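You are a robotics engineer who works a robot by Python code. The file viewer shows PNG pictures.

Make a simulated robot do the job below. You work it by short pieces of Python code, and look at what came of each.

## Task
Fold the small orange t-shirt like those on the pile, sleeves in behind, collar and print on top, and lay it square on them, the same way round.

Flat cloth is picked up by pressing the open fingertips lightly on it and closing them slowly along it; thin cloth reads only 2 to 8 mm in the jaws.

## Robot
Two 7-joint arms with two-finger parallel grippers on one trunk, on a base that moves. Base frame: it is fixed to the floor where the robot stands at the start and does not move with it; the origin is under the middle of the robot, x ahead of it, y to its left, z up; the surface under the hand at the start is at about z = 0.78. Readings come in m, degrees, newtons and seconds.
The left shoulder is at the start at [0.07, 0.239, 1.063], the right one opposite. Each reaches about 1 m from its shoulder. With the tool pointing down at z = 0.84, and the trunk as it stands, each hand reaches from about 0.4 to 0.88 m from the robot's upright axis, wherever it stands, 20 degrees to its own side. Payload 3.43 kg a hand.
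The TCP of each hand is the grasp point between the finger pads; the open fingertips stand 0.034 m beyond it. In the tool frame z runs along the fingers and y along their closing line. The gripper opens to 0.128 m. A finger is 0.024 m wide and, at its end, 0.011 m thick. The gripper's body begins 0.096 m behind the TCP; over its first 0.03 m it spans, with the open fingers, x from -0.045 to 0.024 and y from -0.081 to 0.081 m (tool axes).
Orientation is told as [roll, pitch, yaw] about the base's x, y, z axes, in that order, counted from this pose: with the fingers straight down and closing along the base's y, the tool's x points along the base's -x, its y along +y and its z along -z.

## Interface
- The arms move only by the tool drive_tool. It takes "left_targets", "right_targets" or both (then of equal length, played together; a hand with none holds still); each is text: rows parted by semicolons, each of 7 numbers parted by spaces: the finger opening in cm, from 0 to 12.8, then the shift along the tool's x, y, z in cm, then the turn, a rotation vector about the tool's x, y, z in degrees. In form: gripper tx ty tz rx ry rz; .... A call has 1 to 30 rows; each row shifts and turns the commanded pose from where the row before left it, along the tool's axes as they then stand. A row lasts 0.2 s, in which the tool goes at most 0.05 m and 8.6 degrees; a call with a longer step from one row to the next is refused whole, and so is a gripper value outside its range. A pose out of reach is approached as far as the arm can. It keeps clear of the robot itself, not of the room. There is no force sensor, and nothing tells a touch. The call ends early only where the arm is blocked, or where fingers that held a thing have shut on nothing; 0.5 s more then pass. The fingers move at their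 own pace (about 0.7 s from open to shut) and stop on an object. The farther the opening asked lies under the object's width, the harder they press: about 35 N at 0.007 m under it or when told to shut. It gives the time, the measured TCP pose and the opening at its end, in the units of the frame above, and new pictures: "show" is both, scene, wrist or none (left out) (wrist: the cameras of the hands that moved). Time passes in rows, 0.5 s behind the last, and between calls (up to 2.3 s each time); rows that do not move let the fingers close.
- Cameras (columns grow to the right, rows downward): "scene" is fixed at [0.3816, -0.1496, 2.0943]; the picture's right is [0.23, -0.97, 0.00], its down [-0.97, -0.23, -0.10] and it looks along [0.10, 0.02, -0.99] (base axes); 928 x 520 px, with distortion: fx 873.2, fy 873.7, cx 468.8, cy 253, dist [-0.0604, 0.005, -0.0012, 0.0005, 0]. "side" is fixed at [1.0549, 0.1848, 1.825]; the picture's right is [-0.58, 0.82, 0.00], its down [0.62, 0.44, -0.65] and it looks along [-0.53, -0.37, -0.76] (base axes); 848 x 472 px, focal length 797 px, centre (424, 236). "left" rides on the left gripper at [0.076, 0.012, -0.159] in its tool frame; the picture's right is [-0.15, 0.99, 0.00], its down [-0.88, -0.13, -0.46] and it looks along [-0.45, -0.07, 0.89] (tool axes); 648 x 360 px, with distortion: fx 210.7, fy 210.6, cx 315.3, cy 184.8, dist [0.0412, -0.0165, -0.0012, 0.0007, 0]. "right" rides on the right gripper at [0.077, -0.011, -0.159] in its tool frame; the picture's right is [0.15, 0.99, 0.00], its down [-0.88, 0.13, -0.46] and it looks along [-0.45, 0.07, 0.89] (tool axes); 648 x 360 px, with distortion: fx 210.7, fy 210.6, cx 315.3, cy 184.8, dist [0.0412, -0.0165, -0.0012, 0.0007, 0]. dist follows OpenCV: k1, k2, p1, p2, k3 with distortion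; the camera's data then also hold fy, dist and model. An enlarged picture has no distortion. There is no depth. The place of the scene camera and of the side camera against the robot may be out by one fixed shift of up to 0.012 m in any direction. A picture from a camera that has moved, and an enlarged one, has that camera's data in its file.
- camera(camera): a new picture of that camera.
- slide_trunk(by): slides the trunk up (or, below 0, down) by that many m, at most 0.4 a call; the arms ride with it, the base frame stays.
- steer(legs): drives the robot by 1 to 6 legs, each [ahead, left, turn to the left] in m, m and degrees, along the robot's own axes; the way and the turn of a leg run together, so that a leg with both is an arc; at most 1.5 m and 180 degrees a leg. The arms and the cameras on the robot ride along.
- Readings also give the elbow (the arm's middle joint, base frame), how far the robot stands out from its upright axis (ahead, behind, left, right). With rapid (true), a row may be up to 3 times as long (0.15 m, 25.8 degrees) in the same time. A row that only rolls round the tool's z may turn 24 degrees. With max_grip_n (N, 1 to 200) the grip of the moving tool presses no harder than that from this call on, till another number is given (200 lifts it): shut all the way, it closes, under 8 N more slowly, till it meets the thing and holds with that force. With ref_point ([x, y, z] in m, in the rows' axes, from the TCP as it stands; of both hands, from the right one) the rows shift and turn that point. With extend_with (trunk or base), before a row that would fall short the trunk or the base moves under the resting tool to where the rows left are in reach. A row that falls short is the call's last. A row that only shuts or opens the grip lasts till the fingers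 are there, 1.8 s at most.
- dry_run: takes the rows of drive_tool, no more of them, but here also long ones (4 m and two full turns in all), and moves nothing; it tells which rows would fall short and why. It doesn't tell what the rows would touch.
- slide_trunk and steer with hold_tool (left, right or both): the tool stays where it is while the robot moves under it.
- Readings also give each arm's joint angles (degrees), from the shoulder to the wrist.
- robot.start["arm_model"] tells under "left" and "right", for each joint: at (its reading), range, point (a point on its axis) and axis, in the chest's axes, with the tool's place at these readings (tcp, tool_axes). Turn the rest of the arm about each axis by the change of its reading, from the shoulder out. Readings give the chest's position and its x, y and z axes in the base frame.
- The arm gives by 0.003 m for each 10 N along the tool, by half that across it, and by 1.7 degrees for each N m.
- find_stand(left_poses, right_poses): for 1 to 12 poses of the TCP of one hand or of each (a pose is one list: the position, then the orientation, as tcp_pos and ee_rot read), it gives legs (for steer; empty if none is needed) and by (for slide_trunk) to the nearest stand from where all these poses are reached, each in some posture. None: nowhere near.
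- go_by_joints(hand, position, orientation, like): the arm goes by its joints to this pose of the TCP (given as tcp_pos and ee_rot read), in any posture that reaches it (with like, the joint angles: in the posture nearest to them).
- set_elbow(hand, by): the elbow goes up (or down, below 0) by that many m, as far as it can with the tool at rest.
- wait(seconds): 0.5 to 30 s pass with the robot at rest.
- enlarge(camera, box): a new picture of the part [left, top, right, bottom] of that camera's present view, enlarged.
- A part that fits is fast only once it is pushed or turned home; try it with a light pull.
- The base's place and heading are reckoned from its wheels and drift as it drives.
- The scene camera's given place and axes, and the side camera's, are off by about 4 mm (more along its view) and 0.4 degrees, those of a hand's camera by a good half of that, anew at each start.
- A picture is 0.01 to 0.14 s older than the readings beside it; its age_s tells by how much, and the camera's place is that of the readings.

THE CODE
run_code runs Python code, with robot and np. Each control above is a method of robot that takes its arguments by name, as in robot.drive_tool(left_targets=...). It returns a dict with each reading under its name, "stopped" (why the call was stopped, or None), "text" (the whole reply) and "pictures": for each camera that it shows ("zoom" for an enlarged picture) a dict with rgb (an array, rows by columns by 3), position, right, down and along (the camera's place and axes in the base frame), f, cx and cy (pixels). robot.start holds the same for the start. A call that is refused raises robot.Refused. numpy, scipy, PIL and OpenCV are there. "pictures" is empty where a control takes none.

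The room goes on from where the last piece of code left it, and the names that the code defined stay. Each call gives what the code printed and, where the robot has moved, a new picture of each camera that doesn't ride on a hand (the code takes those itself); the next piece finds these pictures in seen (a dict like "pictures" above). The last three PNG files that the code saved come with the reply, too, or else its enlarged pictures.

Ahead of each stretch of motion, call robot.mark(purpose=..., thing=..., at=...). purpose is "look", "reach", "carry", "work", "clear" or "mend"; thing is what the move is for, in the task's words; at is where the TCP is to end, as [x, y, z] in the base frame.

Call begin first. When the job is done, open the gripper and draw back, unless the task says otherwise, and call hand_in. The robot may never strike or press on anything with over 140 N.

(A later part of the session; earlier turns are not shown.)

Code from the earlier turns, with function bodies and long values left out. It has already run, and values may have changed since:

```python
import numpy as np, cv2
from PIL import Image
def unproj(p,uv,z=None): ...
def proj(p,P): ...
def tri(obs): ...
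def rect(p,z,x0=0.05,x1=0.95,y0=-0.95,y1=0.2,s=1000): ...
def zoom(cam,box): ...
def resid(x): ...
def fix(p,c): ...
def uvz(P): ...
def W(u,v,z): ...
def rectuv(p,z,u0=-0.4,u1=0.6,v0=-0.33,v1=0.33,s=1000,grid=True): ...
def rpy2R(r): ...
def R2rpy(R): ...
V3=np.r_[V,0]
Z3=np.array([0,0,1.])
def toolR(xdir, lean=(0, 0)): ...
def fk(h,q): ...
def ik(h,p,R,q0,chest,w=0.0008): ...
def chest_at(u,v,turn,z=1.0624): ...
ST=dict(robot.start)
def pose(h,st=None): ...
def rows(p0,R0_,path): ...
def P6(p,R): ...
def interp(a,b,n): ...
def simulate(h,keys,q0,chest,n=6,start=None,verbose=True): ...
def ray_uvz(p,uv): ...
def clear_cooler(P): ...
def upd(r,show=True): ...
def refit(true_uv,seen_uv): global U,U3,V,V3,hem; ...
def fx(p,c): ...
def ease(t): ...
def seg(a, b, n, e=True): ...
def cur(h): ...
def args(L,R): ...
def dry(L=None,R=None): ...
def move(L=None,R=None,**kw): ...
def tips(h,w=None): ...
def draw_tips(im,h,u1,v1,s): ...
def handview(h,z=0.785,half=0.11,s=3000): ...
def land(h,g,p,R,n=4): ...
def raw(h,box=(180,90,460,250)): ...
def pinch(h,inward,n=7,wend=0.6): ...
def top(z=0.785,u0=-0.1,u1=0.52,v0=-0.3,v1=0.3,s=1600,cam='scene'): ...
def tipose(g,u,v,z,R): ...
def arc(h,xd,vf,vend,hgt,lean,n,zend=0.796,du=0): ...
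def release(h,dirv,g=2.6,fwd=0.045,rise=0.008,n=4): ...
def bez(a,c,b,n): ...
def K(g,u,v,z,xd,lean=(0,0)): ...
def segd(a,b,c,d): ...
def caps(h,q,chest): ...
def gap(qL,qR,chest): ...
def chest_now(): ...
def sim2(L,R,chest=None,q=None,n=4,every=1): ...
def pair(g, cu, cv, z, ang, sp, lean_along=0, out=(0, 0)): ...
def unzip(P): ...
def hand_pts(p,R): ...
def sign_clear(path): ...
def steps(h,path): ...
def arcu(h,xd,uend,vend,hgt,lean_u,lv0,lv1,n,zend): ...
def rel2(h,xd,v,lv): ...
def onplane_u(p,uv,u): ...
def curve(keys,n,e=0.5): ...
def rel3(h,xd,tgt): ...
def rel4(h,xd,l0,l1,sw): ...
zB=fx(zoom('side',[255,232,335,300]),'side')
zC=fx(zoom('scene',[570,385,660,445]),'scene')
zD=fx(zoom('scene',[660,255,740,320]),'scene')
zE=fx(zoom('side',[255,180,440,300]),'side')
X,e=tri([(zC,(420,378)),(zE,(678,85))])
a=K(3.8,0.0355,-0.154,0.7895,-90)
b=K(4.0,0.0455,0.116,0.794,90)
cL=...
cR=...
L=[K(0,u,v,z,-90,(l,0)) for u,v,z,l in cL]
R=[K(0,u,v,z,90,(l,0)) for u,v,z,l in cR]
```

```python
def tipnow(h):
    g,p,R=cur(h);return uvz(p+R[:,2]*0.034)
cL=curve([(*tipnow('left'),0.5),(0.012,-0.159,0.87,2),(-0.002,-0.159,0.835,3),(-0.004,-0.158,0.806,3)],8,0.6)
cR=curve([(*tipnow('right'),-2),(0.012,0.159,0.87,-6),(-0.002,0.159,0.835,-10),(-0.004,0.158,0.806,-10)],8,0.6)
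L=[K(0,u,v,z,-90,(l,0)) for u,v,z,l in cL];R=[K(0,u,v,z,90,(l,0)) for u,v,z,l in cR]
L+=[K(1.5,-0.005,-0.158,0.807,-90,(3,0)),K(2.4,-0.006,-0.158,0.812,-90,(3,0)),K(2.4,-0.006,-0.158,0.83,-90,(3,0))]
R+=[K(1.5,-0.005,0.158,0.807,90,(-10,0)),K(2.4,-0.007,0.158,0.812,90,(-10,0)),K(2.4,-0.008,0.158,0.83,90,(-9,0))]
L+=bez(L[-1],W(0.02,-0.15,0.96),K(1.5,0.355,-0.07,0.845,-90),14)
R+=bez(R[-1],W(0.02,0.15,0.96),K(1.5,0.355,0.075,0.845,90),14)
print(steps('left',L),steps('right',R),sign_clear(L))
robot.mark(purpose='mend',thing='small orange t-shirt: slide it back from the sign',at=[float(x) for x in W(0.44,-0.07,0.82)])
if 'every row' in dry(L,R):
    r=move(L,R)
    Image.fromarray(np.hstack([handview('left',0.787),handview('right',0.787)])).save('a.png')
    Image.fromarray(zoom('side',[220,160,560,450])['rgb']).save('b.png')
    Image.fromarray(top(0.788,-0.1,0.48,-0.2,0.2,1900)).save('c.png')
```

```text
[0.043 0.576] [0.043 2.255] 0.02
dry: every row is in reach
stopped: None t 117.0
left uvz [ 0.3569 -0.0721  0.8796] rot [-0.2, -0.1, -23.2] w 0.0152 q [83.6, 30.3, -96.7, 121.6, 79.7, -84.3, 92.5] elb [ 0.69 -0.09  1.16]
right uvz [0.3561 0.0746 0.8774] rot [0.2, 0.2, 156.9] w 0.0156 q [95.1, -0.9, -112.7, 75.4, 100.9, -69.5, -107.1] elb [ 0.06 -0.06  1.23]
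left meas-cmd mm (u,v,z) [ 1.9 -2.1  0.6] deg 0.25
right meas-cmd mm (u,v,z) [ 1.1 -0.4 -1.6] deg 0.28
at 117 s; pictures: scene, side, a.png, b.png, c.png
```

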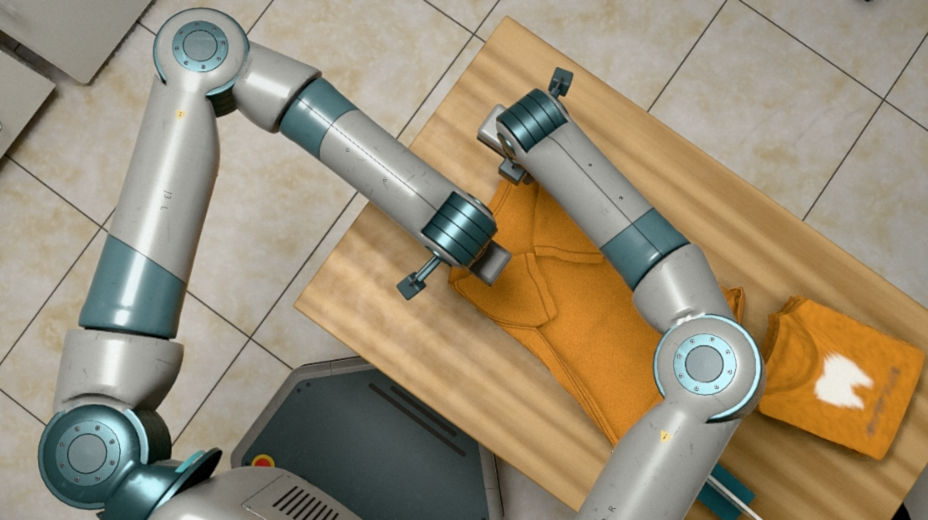

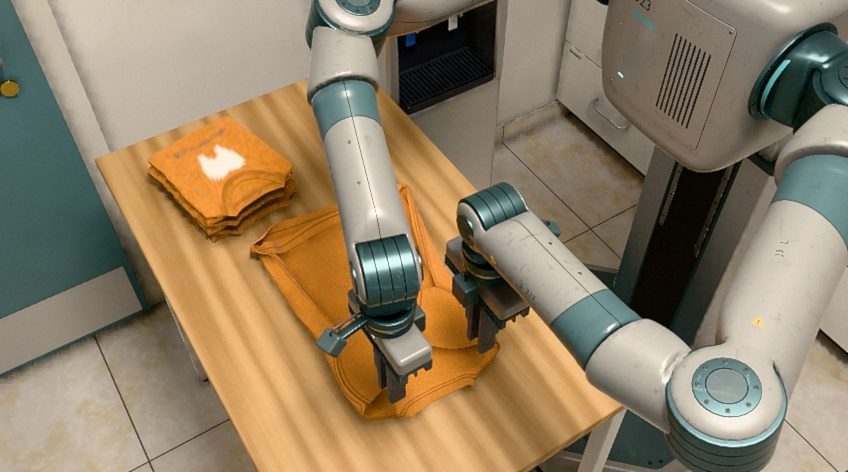

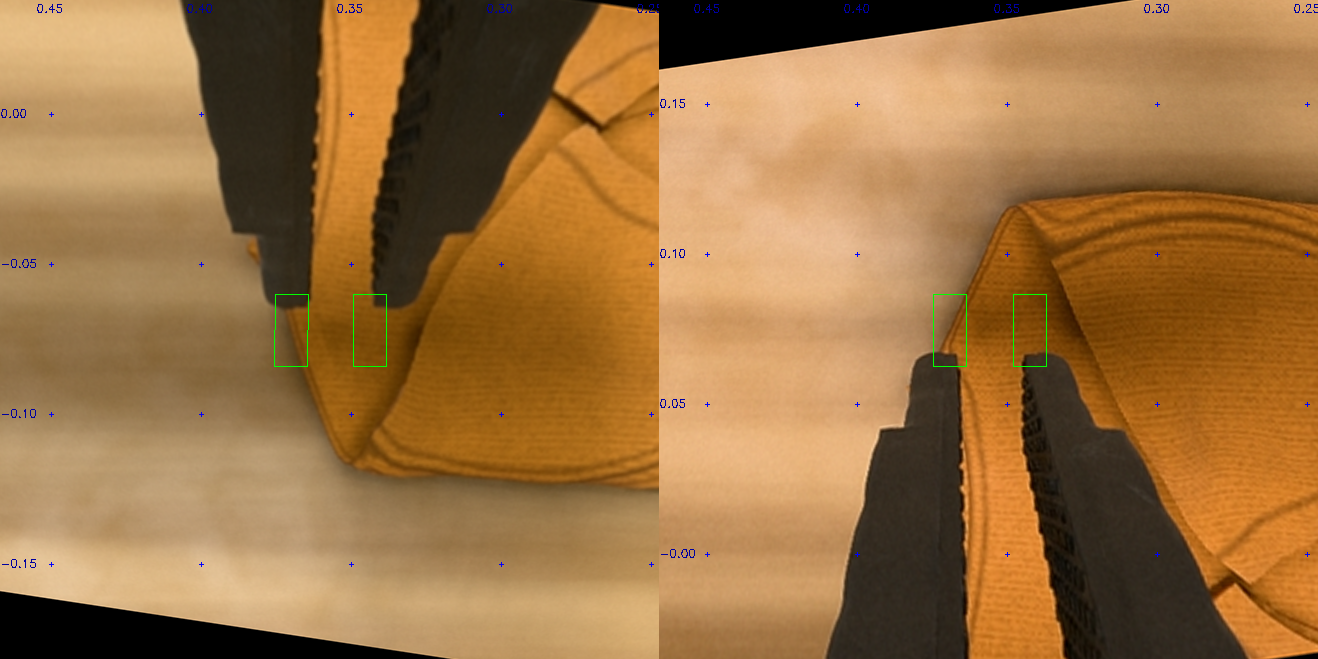

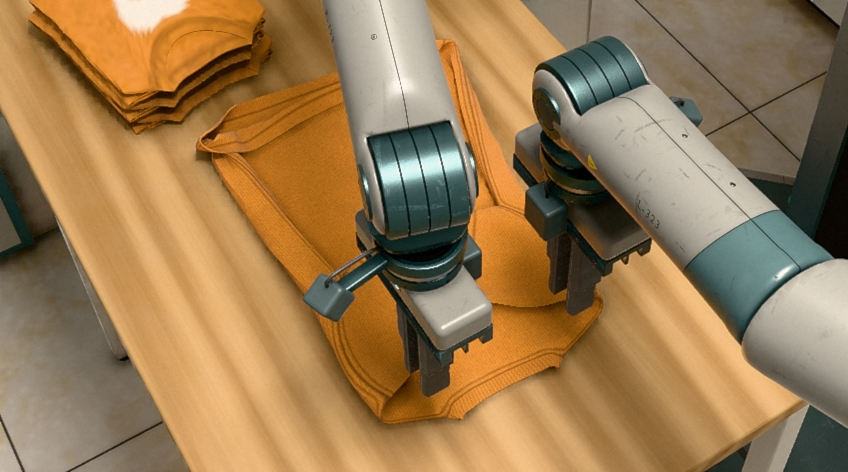

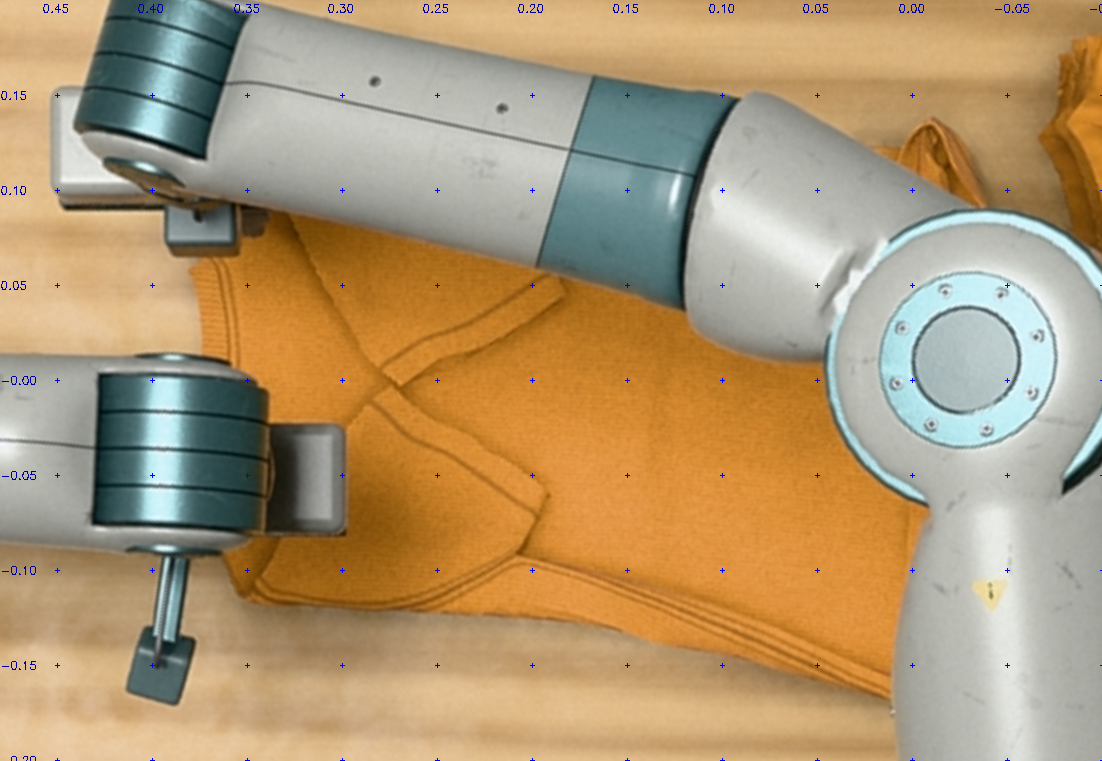

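```python
a=K(1.5,0.3465,-0.061,0.7803,-90);b=K(1.5,0.346,0.068,0.7822,90)
L=land('left',*a,3);R=land('right',*b,3)
a2=K(1.5,0.3465+0.111,-0.066,0.7803,-90);b2=K(1.5,0.346+0.113,0.063,0.7826,90)
L+=seg(a,a2,11);R+=seg(b,b2,11)
if 'every row' in dry(L,R):
    r=move(L,R)
    Image.fromarray(np.hstack([raw('left',(100,40,540,300)),raw('right',(100,40,540,300))])).save('a.png')
    Image.fromarray(zoom('side',[240,180,580,470])['rgb']).save('b.png')
    Image.fromarray(top(0.788,-0.06,0.52,-0.2,0.2,1900)).save('c.png')
```

```text
dry: every row is in reach
stopped: None t 120.9
left uvz [ 0.458  -0.0685  0.8166] rot [-0.4, -0.2, -23.2] w 0.0148 q [79.2, 43.6, -101.7, 122.1, 72.5, -77.8, 81.5] elb [ 0.78 -0.15  1.13]
right uvz [0.4593 0.0627 0.8168] rot [0.3, 0.1, 156.8] w 0.0156 q [87.3, -15.9, -114.2, 56.1, 100.9, -69.3, -109.7] elb [ 0.17 -0.08  1.17]
left meas-cmd mm (u,v,z) [ 0.5 -2.5  2.3] deg 0.46
right meas-cmd mm (u,v,z) [ 0.3 -0.3  0.2] deg 0.33
at 121 s; pictures: scene, side, a.png, b.png, c.png
```

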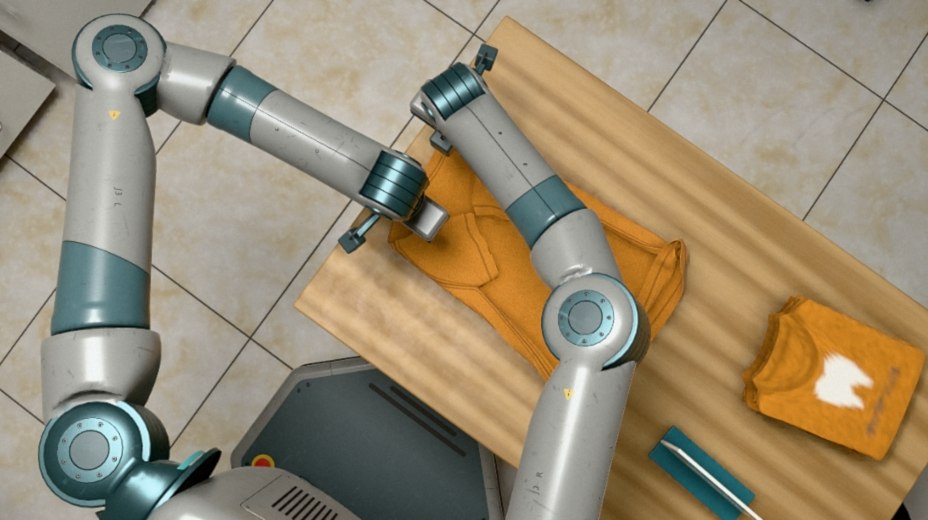

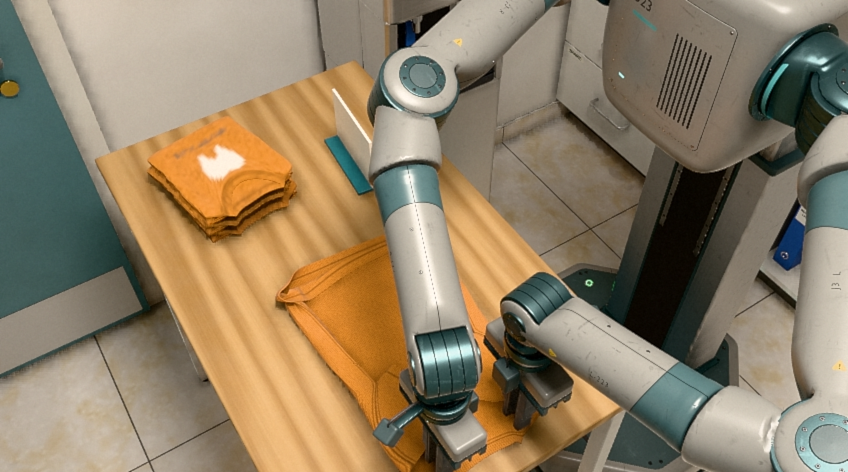

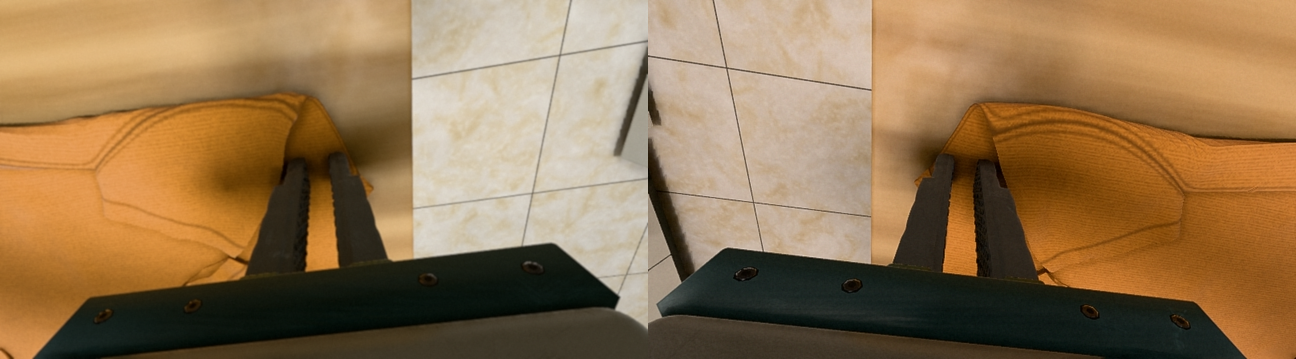

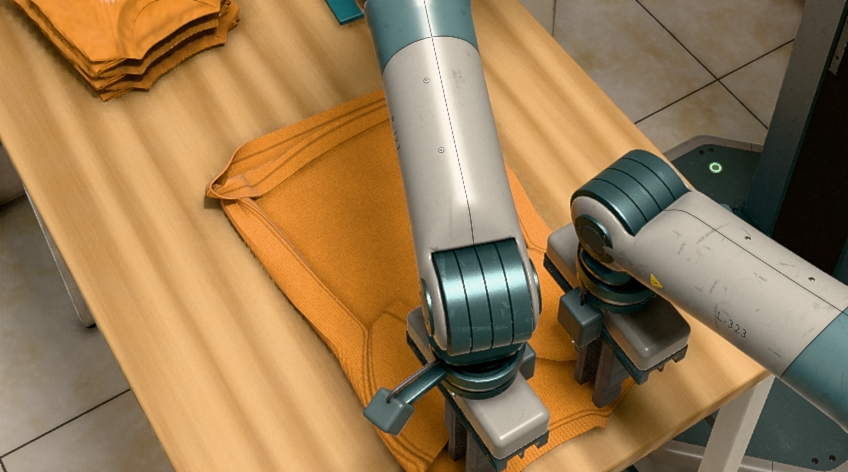

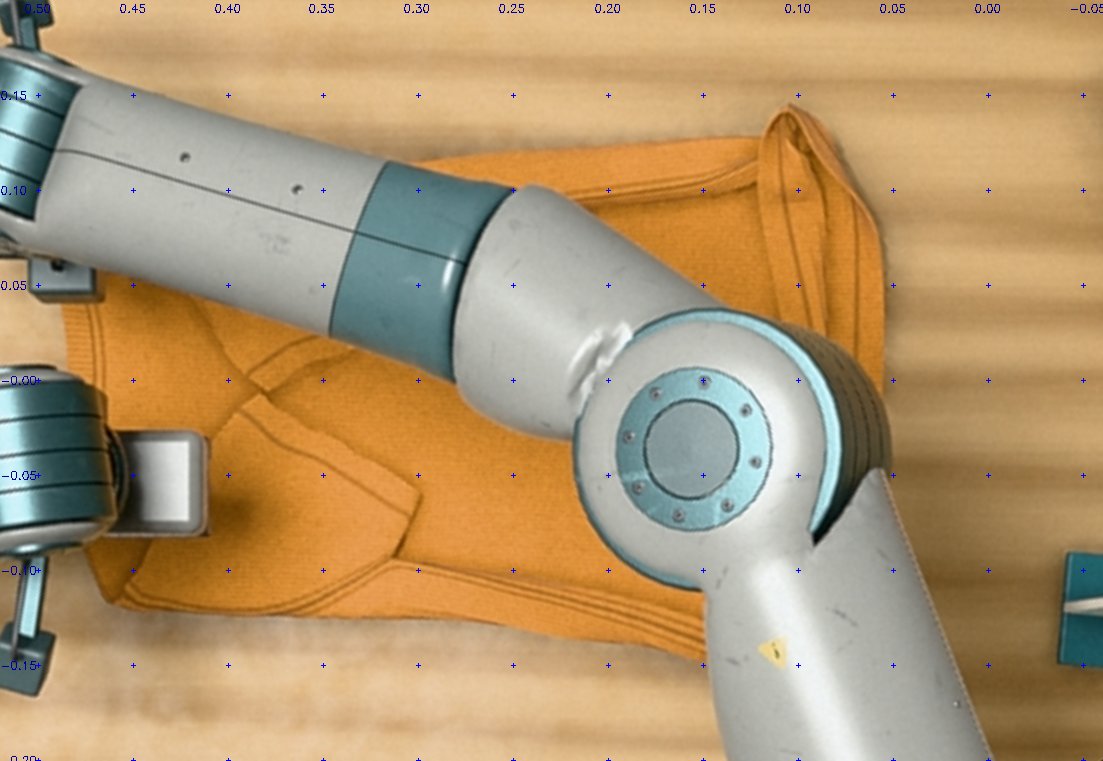

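```python
def up(h,dz=0.02,g=None):
    a=cur(h);return [(g or a[0],a[1]+Z3*dz*k,a[2]) for k in(0.35,1)]
L=up('left');R=up('right')
L+=bez(L[-1],W(0.42,-0.08,0.94),K(4.0,0.10,-0.162,0.85,-90),13)
R+=bez(R[-1],W(0.42,0.075,0.94),K(4.0,0.10,0.135,0.85,90),13)
print(steps('left',L),steps('right',R),sign_clear(L))
robot.mark(purpose='mend',thing='small orange t-shirt: pull the hem flat by its corners',at=[float(x) for x in W(0.10,-0.162,0.825)])
if 'every row' in dry(L,R):
    r=move(L,R)
    Image.fromarray(np.hstack([handview('left',0.80,0.07,4500),handview('right',0.80,0.07,4500)])).save('a.png')
    zE=fx(zoom('side',[260,210,450,330]),'side');Image.fromarray(zE['rgb']).save('b.png')
    zl=zoom('left',[240,90,400,210]);zr_=zoom('right',[240,90,400,210]);Image.fromarray(np.hstack([zl['rgb'],zr_['rgb']])).save('c.png')
```

```text
[0.045 0.   ] [0.044 0.   ] 0.098
dry: every row is in reach
stopped: None t 125.1
left uvz [ 0.0999 -0.1646  0.8852] rot [0.2, 0.0, -23.1] w 0.0384 q [82.5, -6.9, -95.8, 105.9, 81.3, -87.6, 113.9] elb [ 0.42 -0.06  1.14]
right uvz [0.0986 0.1345 0.8831] rot [0.1, 0.3, 156.9] w 0.0384 q [97.5, 25.5, -116.0, 82.5, 99.7, -68.4, -126.7] elb [-0.13 -0.09  1.24]
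left meas-cmd mm (u,v,z) [-0.1 -2.6  1.2] deg 0.20
right meas-cmd mm (u,v,z) [-1.4 -0.5 -0.9] deg 0.32
at 125 s; pictures: scene, side, a.png, b.png, c.png
```

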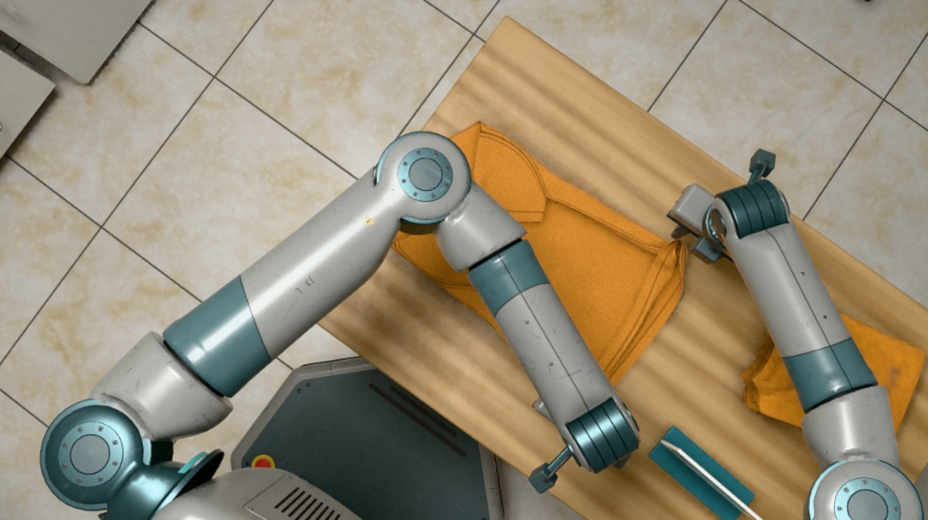

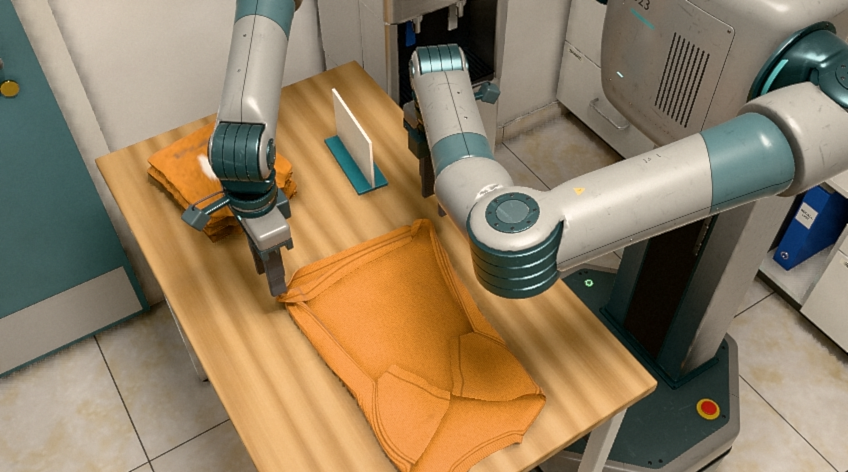

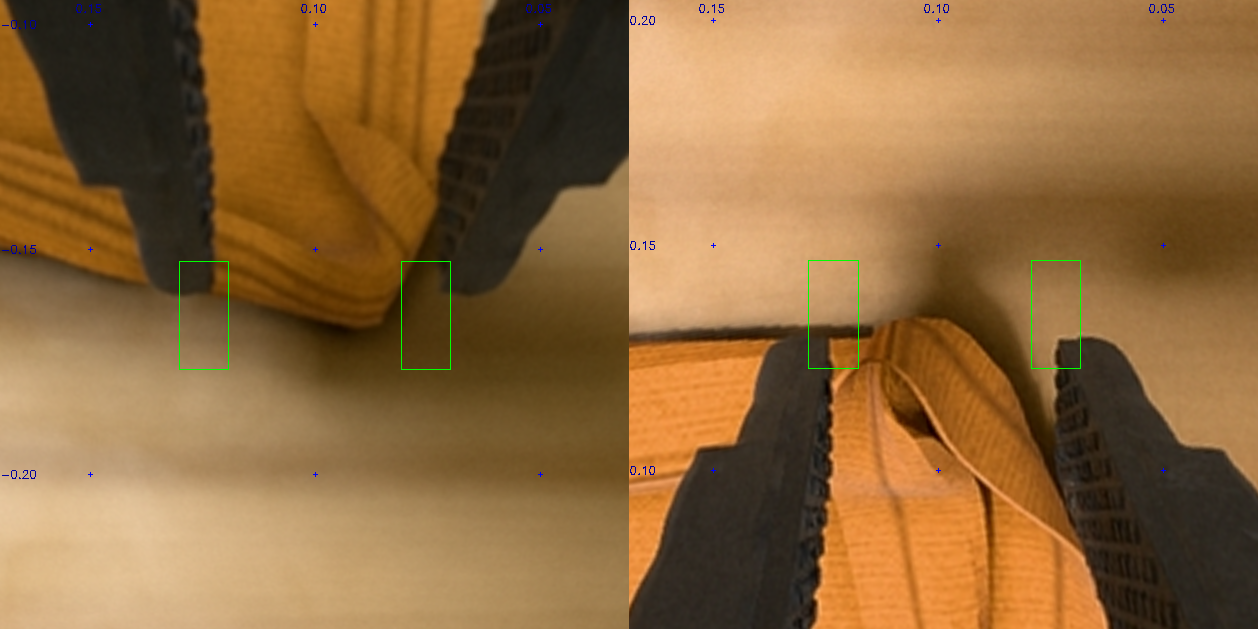

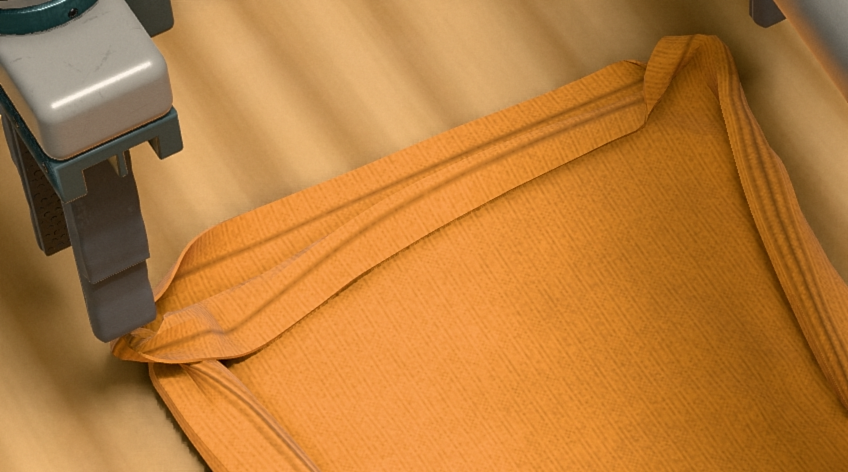

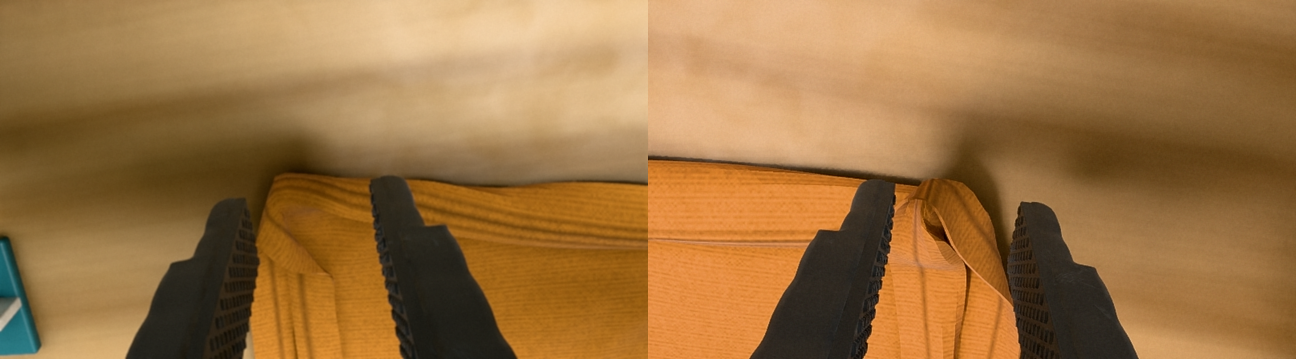

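```python
def stroke(h,xd,v,z,u0,u1,n=10,g=1.5):
    a=K(g,u0,v,z,xd);b=K(g,u1,v,z-0.0012,xd)
    return bez(cur(h),W(u0+0.004,v,0.875),a,6)+seg(a,b,n)
L=stroke('left',-90,-0.116,0.7868,0.137,0.030);R=stroke('right',90,0.096,0.792,0.152,0.030)
L+=[(1.5,L[-1][1]+Z3*dz,L[-1][2]) for dz in(0.012,0.035,0.05)];R+=[(1.5,R[-1][1]+Z3*dz,R[-1][2]) for dz in(0.012,0.035,0.05)]
print(steps('left',L),steps('right',R),sign_clear(L))
if 'every row' in dry(L,R):
    r=move(L,R)
    Image.fromarray(np.hstack([handview('left',0.787),handview('right',0.787)])).save('a.png')
    Image.fromarray(zoom('side',[240,180,580,470])['rgb']).save('b.png')
    Image.fromarray(top(0.788,-0.06,0.52,-0.2,0.2,1900)).save('c.png')
```

```text
[0.023 0.   ] [0.023 0.   ] 0.02
dry: every row is in reach
stopped: None t 130.2
left uvz [ 0.0299 -0.1178  0.8708] rot [0.1, 0.1, -23.2] w 0.0156 q [81.0, -14.5, -95.5, 87.1, 81.2, -86.4, 102.7] elb [ 0.37 -0.08  1.14]
right uvz [0.0299 0.0955 0.8737] rot [0.1, 0.2, 156.9] w 0.0156 q [99.1, 35.1, -118.9, 92.4, 96.5, -66.2, -126.3] elb [-0.2  -0.12  1.25]
left meas-cmd mm (u,v,z) [-0.1 -1.8  1.2] deg 0.17
right meas-cmd mm (u,v,z) [-0.1 -0.5 -1.1] deg 0.22
at 130 s; pictures: scene, side, a.png, b.png, c.png
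```

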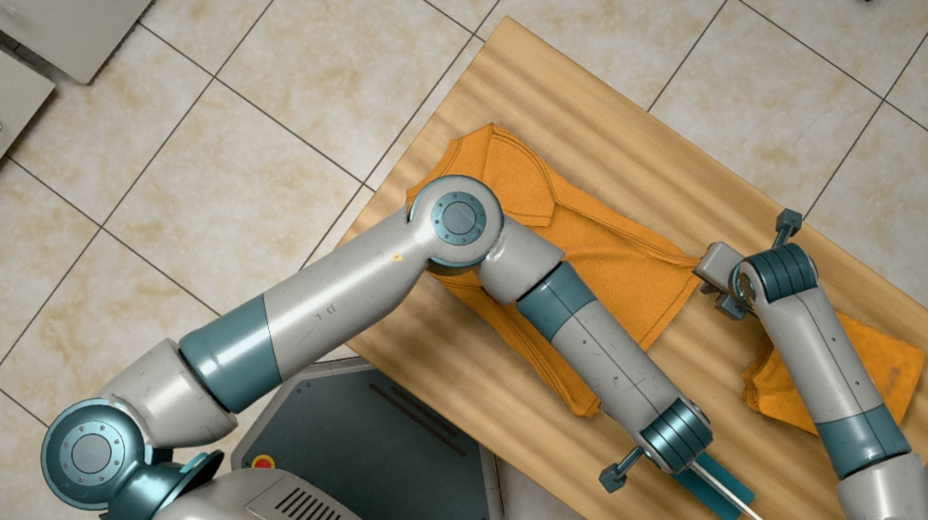

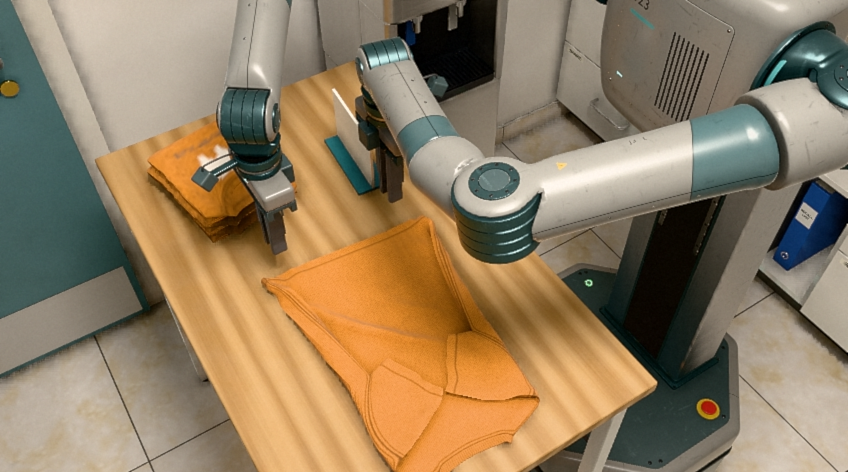

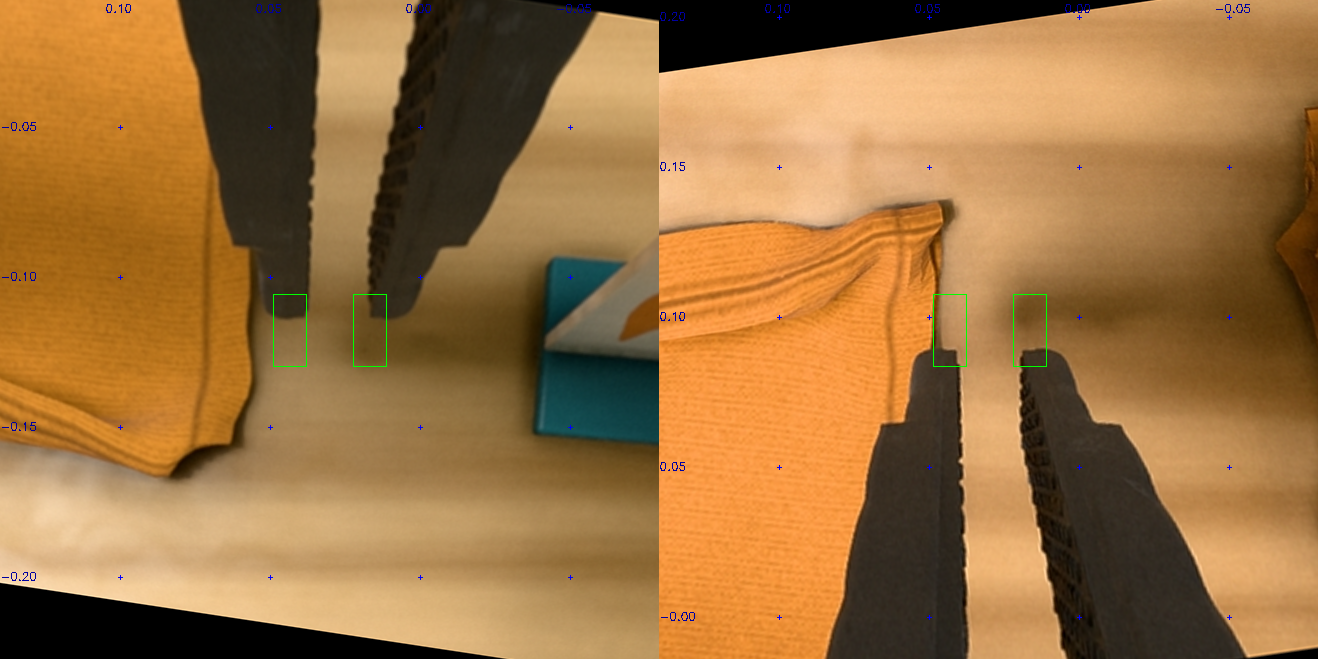

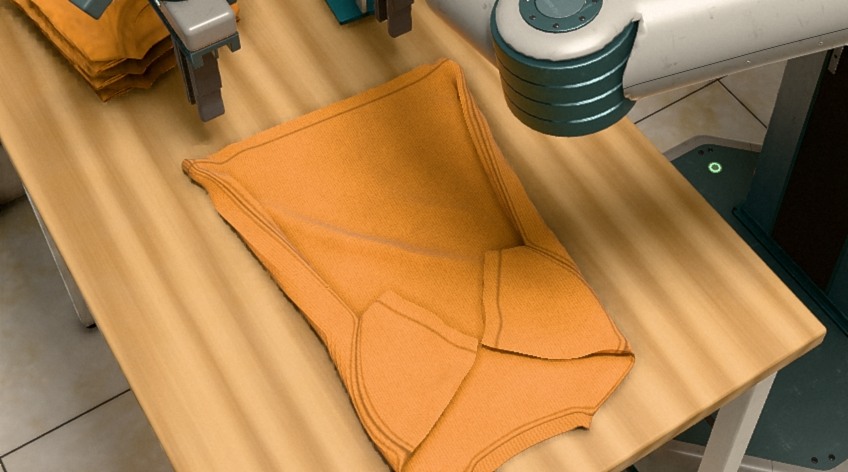

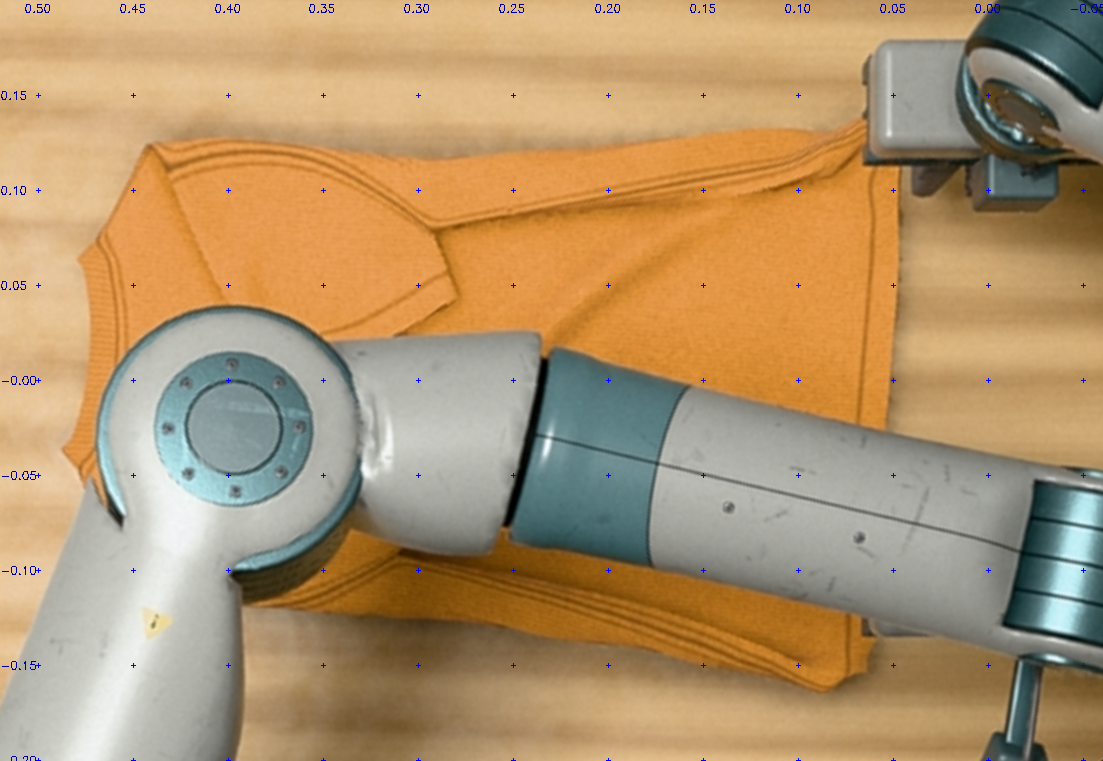

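```python
L=bez(cur('left'),W(0.25,-0.10,0.93),K(2.8,0.368,0.031,0.84,0),16)
R=bez(cur('right'),W(0.06,0.09,0.93),K(3.2,0.09,-0.14,0.85,180),16)
print(steps('left',L),steps('right',R),sign_clear(L),sign_clear(R))
robot.mark(purpose='mend',thing='small orange t-shirt: open the far sleeve',at=[float(x) for x in W(0.36,0.21,0.83)])
if 'every row' in dry(L,R):
    r=move(L,R)
    Image.fromarray(np.hstack([handview('left',0.789),handview('right',0.787)])).save('a.png')
    Image.fromarray(top(0.788,-0.06,0.52,-0.2,0.2,1900)).save('c.png')
```

```text
[0.029 7.009] [0.025 7.009] 0.045 0.097
dry: every row is in reach
stopped: None t 134.1
left uvz [0.3695 0.0284 0.8745] rot [-0.1, -0.2, -113.2] w 0.0274 q [86.2, 28.9, -98.8, 103.5, 84.1, -80.3, -14.3] elb [ 0.68 -0.09  1.17]
right uvz [ 0.0912 -0.1411  0.883 ] rot [0.0, 0.2, 67.1] w 0.0304 q [103.8, 37.1, -123.8, 136.7, 78.5, -64.9, 8.3] elb [-0.21 -0.13  1.27]
left meas-cmd mm (u,v,z) [ 1.5 -2.6  0.5] deg 0.25
right meas-cmd mm (u,v,z) [ 1.2 -1.1 -1. ] deg 0.28
at 134 s; pictures: scene, side, a.png, c.png
```

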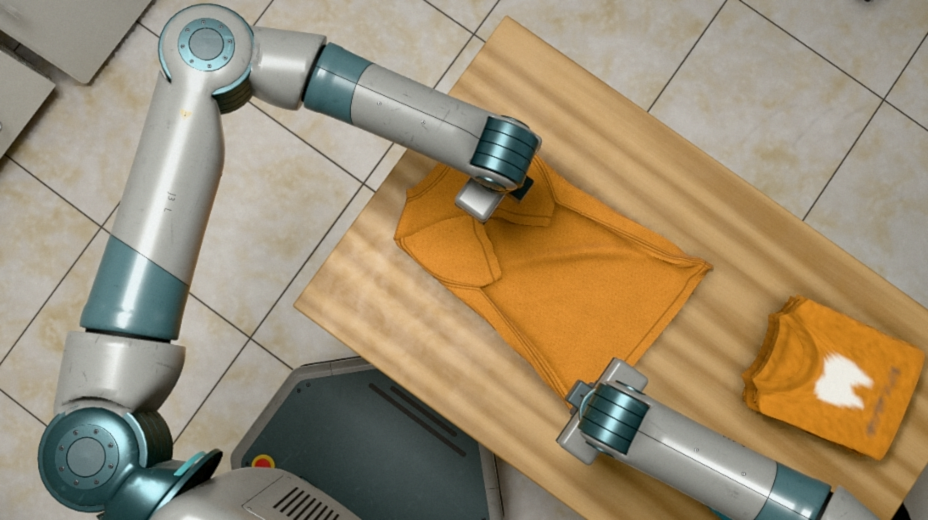

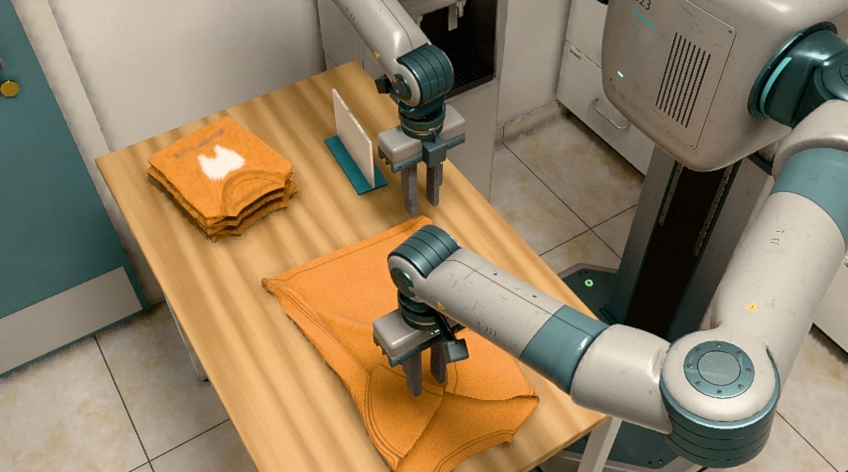

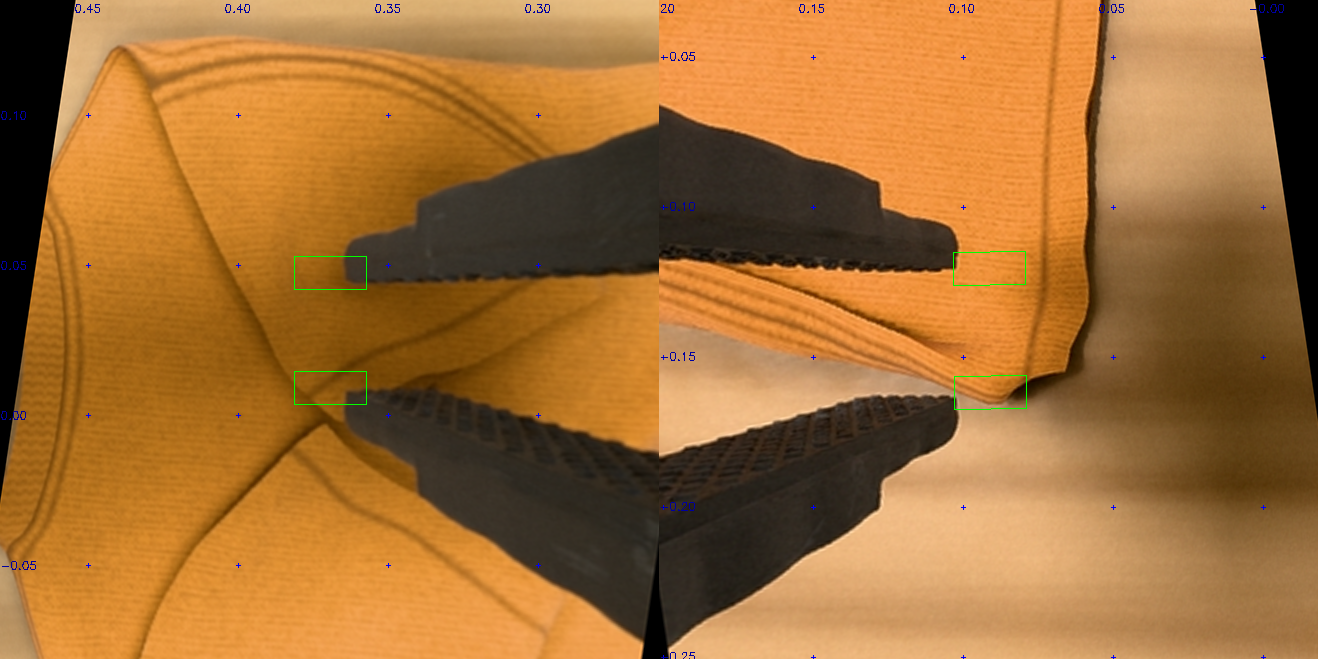

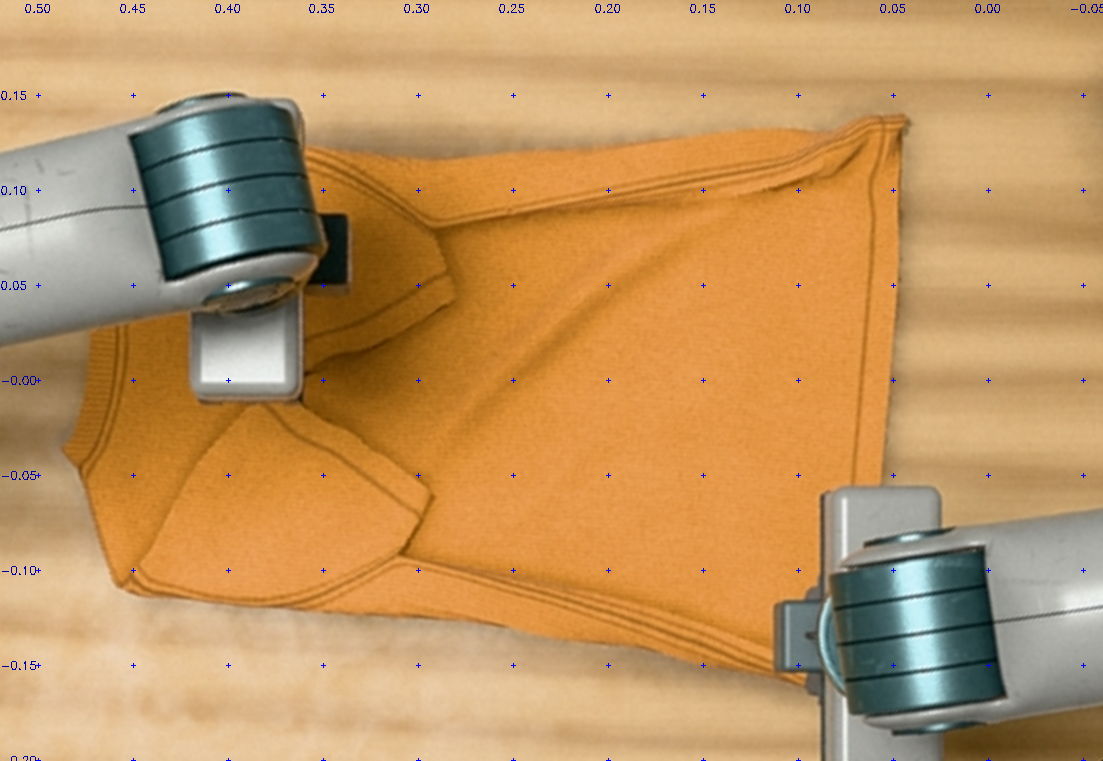

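```python
L=land('left',*K(2.8,0.3675,0.031,0.782,0),3)
r=move(L)
r=move(pinch('left',V3,n=6))
print('width',ST['left_width'])
if ST['left_width']>0.0018:
    g,p,R=cur('left');u0,v0,z0=tipnow('left')
    c=curve([(u0,v0,z0,0),(u0,v0+0.012,0.82,0),(0.366,0.11,0.862,4),(0.364,0.18,0.838,6),(0.362,0.220,0.794,3)],16,0.4)
    L=[K(0,u,v,z,0,(0,l)) for u,v,z,l in c]
    if 'every row' in dry(L):
        r=move(L)
    Image.fromarray(raw('left',(100,40,540,300))).save('a.png')
    Image.fromarray(top(0.788,-0.06,0.52,-0.2,0.28,1900)).save('c.png')
```

```text
stopped: None t 135.5
left uvz [0.369  0.0282 0.8189] rot [-0.1, -0.2, -113.2] w 0.0274 q [82.0, 28.0, -101.5, 100.9, 79.9, -76.3, -14.8] elb [ 0.68 -0.09  1.14]
right uvz [ 0.0911 -0.1408  0.8833] rot [0.0, 0.1, 67.1] w 0.0304 q [103.8, 37.2, -123.8, 136.7, 78.6, -64.9, 8.2] elb [-0.21 -0.13  1.27]
left meas-cmd mm (u,v,z) [ 1.5 -2.8  2.9] deg 0.25
stopped: None t 137.1
left uvz [0.3686 0.0388 0.8187] rot [-0.3, -0.2, -113.1] w 0.0023 q [81.9, 27.3, -101.2, 98.4, 80.7, -76.3, -16.7] elb [ 0.67 -0.09  1.14]
right uvz [ 0.0912 -0.141   0.8832] rot [0.0, 0.1, 67.1] w 0.0304 q [103.8, 37.1, -123.8, 136.6, 78.6, -64.9, 8.1] elb [-0.21 -0.13  1.27]
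left meas-cmd mm (u,v,z) [ 1.1 -3.2  2.7] deg 0.36
width 0.0023
dry: every row is in reach
stopped: None t 140.9
left uvz [0.3626 0.2192 0.8283] rot [-2.8, -0.1, -113.1] w 0.0023 q [80.5, 8.6, -94.9, 44.5, 89.5, -80.8, -53.3] elb [ 0.54 -0.06  1.13]
right uvz [ 0.0908 -0.1407  0.8831] rot [0.0, 0.1, 67.1] w 0.0304 q [103.3, 37.0, -124.1, 136.6, 77.8, -64.8, 8.5] elb [-0.21 -0.13  1.27]
left meas-cmd mm (u,v,z) [ 0.6 -2.6  0.3] deg 0.22
at 141 s; pictures: scene, side, a.png, c.png
```

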